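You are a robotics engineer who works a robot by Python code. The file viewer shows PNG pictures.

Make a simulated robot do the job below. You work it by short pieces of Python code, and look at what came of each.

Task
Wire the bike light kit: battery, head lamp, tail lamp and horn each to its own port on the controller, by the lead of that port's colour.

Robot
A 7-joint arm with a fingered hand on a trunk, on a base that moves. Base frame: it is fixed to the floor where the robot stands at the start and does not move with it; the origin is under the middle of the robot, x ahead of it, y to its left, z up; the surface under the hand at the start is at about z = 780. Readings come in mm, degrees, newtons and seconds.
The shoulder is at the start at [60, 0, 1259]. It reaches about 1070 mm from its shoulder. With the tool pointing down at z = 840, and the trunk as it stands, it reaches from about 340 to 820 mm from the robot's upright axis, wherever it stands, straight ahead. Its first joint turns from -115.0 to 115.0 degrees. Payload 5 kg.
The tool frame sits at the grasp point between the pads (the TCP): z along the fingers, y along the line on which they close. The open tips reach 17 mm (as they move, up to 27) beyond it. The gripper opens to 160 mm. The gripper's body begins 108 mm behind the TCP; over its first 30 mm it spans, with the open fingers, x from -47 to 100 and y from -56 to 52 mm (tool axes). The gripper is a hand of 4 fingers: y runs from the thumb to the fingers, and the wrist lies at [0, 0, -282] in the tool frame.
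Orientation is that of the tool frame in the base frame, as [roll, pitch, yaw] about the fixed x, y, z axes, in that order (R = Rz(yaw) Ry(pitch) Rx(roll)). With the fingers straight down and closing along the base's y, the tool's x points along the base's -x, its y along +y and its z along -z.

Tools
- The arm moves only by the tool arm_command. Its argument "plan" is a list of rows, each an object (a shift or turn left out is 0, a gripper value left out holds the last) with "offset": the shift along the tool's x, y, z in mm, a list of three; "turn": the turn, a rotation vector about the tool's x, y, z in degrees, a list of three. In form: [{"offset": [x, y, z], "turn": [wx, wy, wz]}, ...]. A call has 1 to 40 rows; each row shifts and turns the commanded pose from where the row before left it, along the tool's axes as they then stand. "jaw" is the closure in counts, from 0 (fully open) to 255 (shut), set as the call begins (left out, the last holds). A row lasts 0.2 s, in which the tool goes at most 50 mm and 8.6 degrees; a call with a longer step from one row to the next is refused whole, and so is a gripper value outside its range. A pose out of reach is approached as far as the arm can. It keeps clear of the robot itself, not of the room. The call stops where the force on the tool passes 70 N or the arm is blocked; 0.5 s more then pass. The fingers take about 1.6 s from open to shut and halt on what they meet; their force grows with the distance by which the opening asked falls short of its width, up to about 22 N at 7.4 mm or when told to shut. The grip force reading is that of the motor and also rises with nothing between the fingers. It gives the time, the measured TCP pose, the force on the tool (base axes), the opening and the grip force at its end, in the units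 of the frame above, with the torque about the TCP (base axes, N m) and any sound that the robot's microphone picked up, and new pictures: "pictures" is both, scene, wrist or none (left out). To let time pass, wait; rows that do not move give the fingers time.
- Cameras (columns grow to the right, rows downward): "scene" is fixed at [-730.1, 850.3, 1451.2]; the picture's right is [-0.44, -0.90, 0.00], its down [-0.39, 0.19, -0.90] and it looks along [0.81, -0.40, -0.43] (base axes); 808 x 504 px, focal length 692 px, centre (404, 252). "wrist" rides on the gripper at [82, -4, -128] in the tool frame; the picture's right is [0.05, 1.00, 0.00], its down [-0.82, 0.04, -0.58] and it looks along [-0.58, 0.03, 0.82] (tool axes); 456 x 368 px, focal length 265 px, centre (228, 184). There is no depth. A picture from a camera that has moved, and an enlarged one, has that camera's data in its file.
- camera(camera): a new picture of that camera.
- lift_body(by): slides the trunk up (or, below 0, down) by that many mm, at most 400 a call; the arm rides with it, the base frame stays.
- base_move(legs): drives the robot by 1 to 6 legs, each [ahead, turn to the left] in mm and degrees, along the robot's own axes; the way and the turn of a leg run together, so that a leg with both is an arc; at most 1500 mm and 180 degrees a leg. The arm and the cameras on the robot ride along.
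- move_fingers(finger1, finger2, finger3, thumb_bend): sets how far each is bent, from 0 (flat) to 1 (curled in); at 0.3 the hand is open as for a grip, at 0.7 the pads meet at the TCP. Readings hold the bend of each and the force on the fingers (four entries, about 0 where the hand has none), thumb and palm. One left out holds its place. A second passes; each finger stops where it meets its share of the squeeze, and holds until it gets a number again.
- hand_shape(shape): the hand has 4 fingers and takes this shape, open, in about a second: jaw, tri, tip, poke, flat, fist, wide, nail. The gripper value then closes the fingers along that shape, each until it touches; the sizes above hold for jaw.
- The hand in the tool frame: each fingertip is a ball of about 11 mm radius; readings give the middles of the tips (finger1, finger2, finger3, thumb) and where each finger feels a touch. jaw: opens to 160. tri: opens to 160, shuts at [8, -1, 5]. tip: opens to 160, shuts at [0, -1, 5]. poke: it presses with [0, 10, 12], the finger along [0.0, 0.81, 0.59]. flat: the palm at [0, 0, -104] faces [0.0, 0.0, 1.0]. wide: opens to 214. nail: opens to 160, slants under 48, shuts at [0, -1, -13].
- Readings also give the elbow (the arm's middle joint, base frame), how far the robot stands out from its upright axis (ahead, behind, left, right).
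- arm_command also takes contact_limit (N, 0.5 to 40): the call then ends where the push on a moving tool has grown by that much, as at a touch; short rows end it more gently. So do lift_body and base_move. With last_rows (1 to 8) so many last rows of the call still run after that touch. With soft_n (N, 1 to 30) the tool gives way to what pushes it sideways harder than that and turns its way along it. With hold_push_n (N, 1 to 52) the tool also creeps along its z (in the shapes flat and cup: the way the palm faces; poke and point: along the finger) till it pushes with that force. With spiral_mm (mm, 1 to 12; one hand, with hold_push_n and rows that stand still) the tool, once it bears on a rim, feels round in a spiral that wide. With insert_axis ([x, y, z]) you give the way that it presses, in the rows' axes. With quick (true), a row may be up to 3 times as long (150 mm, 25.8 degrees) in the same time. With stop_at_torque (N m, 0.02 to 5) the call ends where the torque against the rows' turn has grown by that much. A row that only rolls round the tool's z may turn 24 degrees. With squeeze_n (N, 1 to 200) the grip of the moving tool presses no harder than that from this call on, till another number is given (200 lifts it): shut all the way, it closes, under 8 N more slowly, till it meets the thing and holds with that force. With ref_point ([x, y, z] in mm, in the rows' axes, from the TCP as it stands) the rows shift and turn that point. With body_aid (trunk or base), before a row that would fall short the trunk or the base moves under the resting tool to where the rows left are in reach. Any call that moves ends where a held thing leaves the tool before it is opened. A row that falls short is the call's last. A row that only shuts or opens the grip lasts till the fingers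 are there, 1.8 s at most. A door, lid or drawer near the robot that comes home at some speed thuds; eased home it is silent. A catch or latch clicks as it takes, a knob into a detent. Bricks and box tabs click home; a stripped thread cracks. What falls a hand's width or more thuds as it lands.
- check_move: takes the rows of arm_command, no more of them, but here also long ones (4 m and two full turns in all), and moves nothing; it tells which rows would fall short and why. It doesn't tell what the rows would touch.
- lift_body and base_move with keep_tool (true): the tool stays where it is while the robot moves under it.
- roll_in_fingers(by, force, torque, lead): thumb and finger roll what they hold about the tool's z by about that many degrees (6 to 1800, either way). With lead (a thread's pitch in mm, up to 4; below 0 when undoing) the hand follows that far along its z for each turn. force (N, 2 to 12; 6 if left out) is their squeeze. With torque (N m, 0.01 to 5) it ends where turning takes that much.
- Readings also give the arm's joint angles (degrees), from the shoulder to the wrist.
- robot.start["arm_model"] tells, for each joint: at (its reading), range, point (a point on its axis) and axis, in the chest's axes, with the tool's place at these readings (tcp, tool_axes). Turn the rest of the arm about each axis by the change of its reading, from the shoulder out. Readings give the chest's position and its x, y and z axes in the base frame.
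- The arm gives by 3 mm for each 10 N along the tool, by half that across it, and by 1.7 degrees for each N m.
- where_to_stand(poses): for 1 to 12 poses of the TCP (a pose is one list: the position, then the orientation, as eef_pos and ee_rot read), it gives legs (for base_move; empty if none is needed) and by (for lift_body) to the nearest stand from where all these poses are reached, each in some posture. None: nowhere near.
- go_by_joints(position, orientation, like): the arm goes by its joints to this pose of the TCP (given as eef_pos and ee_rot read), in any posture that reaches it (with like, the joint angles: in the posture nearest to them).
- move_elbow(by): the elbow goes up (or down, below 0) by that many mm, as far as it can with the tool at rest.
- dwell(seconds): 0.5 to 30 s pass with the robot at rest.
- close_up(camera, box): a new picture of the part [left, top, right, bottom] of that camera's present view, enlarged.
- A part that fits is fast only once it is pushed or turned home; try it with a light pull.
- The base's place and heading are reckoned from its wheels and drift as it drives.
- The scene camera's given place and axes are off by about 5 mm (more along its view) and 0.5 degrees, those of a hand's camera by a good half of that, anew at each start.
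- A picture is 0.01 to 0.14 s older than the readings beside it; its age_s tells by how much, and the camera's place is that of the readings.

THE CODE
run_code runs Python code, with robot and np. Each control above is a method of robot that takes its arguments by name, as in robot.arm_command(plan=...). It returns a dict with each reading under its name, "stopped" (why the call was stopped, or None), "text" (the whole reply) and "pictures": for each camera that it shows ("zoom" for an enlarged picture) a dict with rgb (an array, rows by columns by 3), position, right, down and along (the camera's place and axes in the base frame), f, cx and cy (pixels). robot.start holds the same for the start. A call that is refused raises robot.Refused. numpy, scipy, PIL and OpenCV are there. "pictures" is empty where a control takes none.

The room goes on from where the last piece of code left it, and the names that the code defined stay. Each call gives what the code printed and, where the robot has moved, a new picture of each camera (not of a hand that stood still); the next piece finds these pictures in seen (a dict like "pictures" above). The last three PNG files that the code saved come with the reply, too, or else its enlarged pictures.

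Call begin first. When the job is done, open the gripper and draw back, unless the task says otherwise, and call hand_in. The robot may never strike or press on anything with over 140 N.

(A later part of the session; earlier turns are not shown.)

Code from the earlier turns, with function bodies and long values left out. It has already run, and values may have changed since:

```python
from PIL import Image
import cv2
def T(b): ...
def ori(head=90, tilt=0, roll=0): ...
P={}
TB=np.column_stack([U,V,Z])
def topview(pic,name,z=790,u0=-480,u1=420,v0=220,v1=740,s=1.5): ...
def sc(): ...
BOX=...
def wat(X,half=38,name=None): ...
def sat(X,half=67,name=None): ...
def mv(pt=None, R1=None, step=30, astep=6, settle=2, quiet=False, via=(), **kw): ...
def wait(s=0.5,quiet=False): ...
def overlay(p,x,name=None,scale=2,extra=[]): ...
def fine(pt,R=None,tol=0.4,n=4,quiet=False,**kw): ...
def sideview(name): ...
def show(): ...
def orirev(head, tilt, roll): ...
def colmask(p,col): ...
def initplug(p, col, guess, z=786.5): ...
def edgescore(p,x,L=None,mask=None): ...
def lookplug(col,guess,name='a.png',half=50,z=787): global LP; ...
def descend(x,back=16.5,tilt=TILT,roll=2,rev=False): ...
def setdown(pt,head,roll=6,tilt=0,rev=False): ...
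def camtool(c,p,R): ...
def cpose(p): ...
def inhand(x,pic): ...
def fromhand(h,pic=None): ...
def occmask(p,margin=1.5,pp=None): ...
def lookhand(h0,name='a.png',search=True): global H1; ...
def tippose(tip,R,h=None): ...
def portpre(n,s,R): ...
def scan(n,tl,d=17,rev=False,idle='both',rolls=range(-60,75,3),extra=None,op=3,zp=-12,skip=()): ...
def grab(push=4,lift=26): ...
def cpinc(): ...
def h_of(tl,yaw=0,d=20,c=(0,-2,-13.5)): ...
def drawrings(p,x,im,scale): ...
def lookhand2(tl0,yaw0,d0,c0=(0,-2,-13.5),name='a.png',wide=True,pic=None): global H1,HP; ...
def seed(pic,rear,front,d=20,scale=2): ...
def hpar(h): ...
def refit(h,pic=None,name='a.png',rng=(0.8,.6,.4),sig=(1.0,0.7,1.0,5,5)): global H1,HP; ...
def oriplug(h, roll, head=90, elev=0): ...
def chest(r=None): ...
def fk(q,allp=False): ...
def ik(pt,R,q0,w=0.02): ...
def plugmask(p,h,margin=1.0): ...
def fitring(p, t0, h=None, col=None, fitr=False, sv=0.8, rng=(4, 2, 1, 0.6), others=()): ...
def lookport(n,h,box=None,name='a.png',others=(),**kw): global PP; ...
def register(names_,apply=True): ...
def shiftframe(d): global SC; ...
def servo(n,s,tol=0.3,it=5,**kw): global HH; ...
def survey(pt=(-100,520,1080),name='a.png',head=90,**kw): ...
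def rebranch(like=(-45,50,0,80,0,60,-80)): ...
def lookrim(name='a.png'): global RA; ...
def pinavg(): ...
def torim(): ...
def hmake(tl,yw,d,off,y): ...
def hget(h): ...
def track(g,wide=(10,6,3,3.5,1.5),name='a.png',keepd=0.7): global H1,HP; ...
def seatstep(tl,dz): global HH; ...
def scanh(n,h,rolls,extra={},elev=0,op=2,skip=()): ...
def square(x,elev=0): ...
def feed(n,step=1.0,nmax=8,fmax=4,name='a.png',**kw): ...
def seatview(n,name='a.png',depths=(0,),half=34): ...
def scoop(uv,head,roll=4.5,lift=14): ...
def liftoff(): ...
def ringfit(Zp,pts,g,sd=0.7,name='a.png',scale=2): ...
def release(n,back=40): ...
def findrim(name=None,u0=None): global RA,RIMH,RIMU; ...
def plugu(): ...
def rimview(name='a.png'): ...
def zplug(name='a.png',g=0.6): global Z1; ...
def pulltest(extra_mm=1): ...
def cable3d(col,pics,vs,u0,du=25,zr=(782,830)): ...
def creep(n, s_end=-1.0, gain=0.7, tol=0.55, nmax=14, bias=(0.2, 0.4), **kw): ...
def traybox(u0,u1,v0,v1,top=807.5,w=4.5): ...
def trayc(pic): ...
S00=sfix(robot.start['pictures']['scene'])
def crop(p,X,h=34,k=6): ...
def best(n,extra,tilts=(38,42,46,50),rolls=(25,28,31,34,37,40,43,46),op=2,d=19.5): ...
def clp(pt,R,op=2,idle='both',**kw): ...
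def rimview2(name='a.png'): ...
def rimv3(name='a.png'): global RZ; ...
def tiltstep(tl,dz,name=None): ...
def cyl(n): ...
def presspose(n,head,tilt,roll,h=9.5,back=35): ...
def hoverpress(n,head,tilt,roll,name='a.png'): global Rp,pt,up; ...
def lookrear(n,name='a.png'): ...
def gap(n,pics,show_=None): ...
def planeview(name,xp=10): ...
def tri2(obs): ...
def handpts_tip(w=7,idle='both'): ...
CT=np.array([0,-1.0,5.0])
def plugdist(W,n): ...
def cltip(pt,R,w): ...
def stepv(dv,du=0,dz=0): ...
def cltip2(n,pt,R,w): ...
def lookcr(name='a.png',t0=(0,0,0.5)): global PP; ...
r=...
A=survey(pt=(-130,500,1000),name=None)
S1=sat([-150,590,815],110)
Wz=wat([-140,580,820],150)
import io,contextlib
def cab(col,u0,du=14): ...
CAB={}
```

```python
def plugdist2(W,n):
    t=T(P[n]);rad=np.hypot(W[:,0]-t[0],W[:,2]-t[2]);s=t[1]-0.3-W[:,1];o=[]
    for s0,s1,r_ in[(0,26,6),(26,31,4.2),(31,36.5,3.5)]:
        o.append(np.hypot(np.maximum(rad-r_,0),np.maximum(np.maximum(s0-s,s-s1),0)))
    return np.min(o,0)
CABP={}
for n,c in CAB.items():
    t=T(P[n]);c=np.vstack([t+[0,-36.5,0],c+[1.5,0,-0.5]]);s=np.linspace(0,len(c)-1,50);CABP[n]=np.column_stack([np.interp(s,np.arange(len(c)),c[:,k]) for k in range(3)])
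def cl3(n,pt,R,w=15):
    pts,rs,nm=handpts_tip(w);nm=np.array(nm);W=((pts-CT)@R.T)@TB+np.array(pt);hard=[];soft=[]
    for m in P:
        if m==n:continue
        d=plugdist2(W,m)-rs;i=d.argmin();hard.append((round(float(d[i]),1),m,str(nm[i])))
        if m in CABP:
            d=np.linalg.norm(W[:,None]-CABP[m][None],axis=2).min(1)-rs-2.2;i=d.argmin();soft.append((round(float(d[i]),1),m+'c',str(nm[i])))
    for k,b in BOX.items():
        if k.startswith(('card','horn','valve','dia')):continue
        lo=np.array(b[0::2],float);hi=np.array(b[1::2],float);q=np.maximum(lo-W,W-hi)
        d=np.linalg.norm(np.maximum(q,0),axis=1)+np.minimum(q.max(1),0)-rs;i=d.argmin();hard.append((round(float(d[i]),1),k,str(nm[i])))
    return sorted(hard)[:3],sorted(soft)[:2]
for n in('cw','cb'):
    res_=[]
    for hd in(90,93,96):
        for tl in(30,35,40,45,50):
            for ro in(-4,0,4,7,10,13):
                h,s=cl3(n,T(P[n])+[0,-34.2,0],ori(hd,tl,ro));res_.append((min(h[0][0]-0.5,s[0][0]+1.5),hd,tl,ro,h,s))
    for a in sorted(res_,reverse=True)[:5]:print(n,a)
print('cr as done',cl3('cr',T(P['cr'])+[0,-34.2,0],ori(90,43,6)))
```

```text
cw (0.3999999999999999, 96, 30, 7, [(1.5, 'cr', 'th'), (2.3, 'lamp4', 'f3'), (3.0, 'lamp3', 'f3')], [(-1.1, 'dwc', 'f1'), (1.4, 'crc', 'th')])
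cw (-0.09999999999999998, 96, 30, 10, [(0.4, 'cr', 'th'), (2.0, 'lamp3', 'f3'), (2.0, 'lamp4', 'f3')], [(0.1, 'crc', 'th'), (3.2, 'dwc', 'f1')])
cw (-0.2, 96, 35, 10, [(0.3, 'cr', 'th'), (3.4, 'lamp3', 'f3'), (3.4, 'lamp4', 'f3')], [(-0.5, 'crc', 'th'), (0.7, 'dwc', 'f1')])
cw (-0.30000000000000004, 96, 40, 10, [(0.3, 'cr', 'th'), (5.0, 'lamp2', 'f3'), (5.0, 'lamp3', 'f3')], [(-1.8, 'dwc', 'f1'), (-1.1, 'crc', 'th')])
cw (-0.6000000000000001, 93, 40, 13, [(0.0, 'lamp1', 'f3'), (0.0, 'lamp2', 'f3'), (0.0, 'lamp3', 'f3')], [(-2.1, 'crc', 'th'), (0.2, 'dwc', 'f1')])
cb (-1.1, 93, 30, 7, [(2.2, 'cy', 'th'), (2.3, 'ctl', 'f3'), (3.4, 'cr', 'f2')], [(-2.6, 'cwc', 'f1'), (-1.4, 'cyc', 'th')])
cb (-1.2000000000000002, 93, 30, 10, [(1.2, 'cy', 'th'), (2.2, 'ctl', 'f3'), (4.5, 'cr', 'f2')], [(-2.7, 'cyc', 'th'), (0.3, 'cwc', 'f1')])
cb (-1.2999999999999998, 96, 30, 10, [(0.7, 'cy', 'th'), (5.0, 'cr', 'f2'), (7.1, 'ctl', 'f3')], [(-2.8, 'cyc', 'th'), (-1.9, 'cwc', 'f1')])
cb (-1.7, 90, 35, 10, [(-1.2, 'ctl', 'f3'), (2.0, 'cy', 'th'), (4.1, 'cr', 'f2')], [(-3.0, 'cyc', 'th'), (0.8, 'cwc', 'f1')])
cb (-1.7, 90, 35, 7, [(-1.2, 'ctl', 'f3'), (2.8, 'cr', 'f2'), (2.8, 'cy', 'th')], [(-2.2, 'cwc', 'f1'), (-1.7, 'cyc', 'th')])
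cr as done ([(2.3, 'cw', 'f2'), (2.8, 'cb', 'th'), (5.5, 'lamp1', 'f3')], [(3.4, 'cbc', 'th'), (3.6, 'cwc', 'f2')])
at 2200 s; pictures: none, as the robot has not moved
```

```python
A=survey(pt=(-60,440,1100),name=None)
r=wait(5)
tiles=[]
for n in['dr','cr','dw','cw','dy','cy','db','cb']:
    s_=sat(T(P[n])+[0,-15,0],22);w_=wat(T(P[n])+[0,-16,0],36)
    im=cv2.resize(s_['rgb'],(300,187));cv2.putText(im,n,(5,180),0,0.7,(0,255,255),2);tiles.append(im)
    if n not in('dr',):
        try:gap(n,[w_,s_])
        except Exception as ex:print(n,ex)
Image.fromarray(np.vstack([np.hstack(tiles[0::2]),np.hstack(tiles[1::2])])).save('a.png')
S1=robot.camera(camera='scene')['pictures']['scene']
Image.fromarray(np.vstack([cv2.resize(p['rgb'][160:420,140:580],None,fx=2,fy=2,interpolation=cv2.INTER_CUBIC) for p in(S00,S1)])).save('b.png')
```

```text
t 2207.8 pin [ -60.56  439.18 1097.52] err [-0.57 -0.8  -2.49] [0.1  0.09 0.13] F [-0.64  0.06 -0.1 ] w 159.0 gf 0.1 ff [0.0, 0.1, 0.0, 0.1, 0.0, 0.0]  
cr shoulder-ring [ 0.06 -0.15 -0.12] head 91.4 elev 0.5
dw shoulder-ring [-0.17 -0.2   0.07] head 88.9 elev -0.1
cw shoulder-ring [ 0.   -0.59 -0.31] head 89.8 elev 1.8
dy shoulder-ring [-0.02  0.02 -0.06] head 89.8 elev 0.5
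cy shoulder-ring [-0.01 -0.09 -0.12] head 89.7 elev 0.4
db shoulder-ring [ 0.03 -0.68 -0.07] head 85.3 elev -0.9
cb shoulder-ring [-0.02 -0.49 -0.15] head 89.4 elev 0.5
at 2208 s; pictures: scene, wrist, a.png, b.png
```

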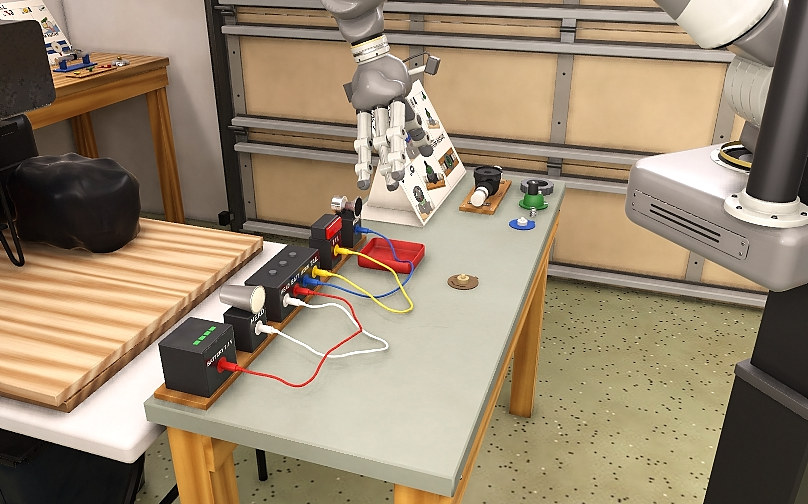

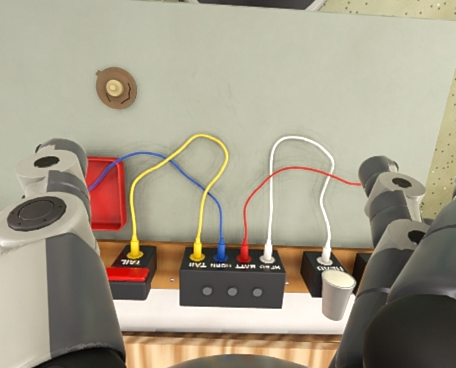

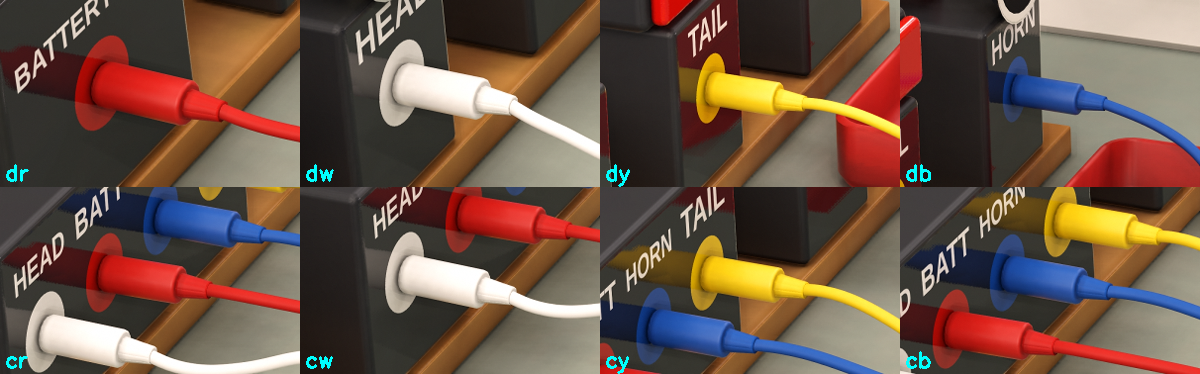

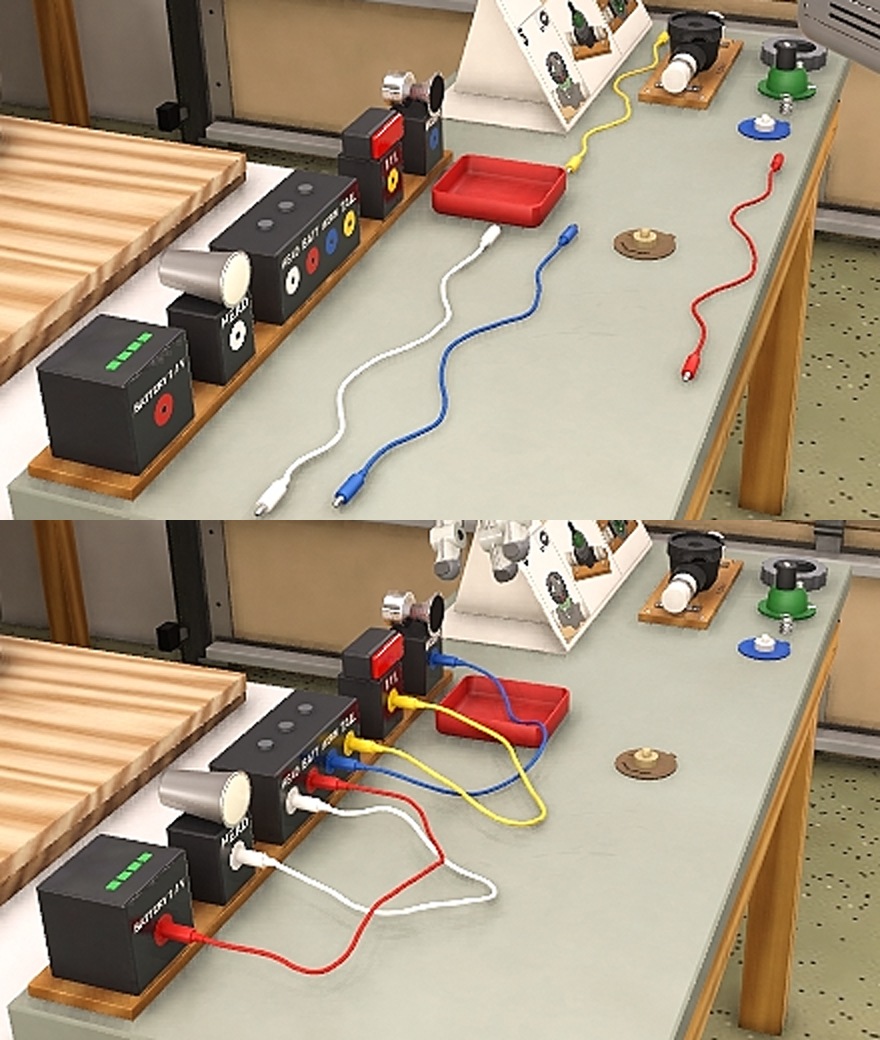

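```python
r=mv([185,480,1020],ori(90,-20,0));wait(0.5)
x=gap('db',[wat(T(P['db'])+[0,-16,0],36),sat(T(P['db'])+[0,-15,0],22)],'a.png')
A=survey(pt=(-40,400,1100),name=None);r=wait(1)
```

```text
t 2210.1 pin [ 184.34  479.93 1018.51] err [-0.65 -0.07 -1.49] [-0.    0.09  0.33] F [ 0.07  0.07 -0.1 ] w 159.0 gf 0.1 ff [0.0, 0.0, 0.0, 0.1, 0.1, 0.0]  
t 2210.6 pin [ 184.6   479.21 1018.63] err [-0.36 -0.78 -1.39] [ 0.1  -0.09  0.19] F [ 0.01 -0.57 -0.8 ] w 159.0 gf 0.2 ff [0.0, 0.0, 0.1, 0.0, 0.1, 0.0]  
db shoulder-ring [ 0.12 -0.1  -0.14] head 90.2 elev 1.3
t 2214.7 pin [ -39.38  401.38 1097.13] err [ 0.66  1.4  -2.89] [ 0.1  -0.09  0.19] F [-0.    0.14  0.8 ] w 159.0 gf 0.2 ff [0.1, 0.1, 0.0, 0.0, 0.0, 0.0]
at 2215 s; pictures: scene, wrist, a.png
```

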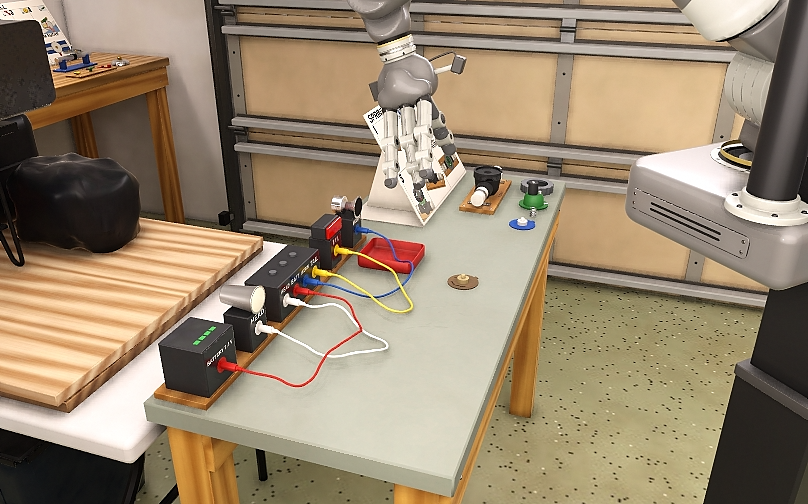

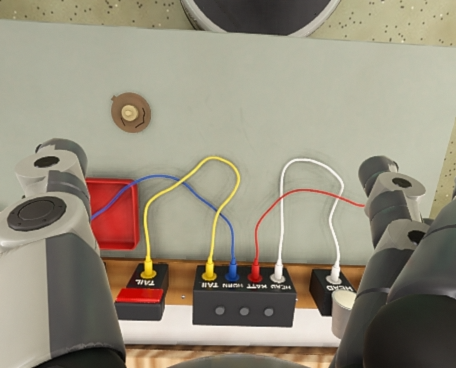

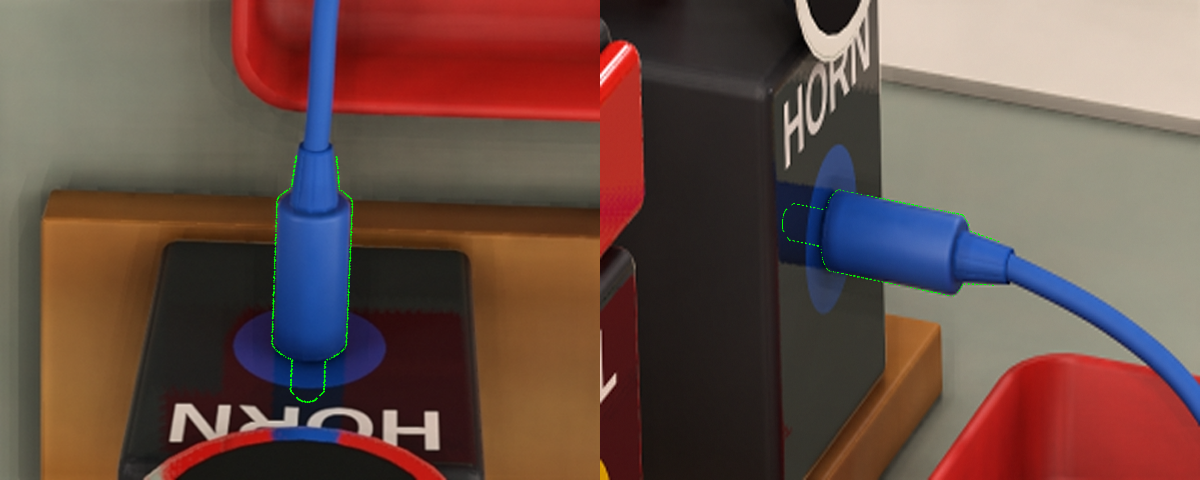

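Request:
hand_in()

```text
Handed in.
```

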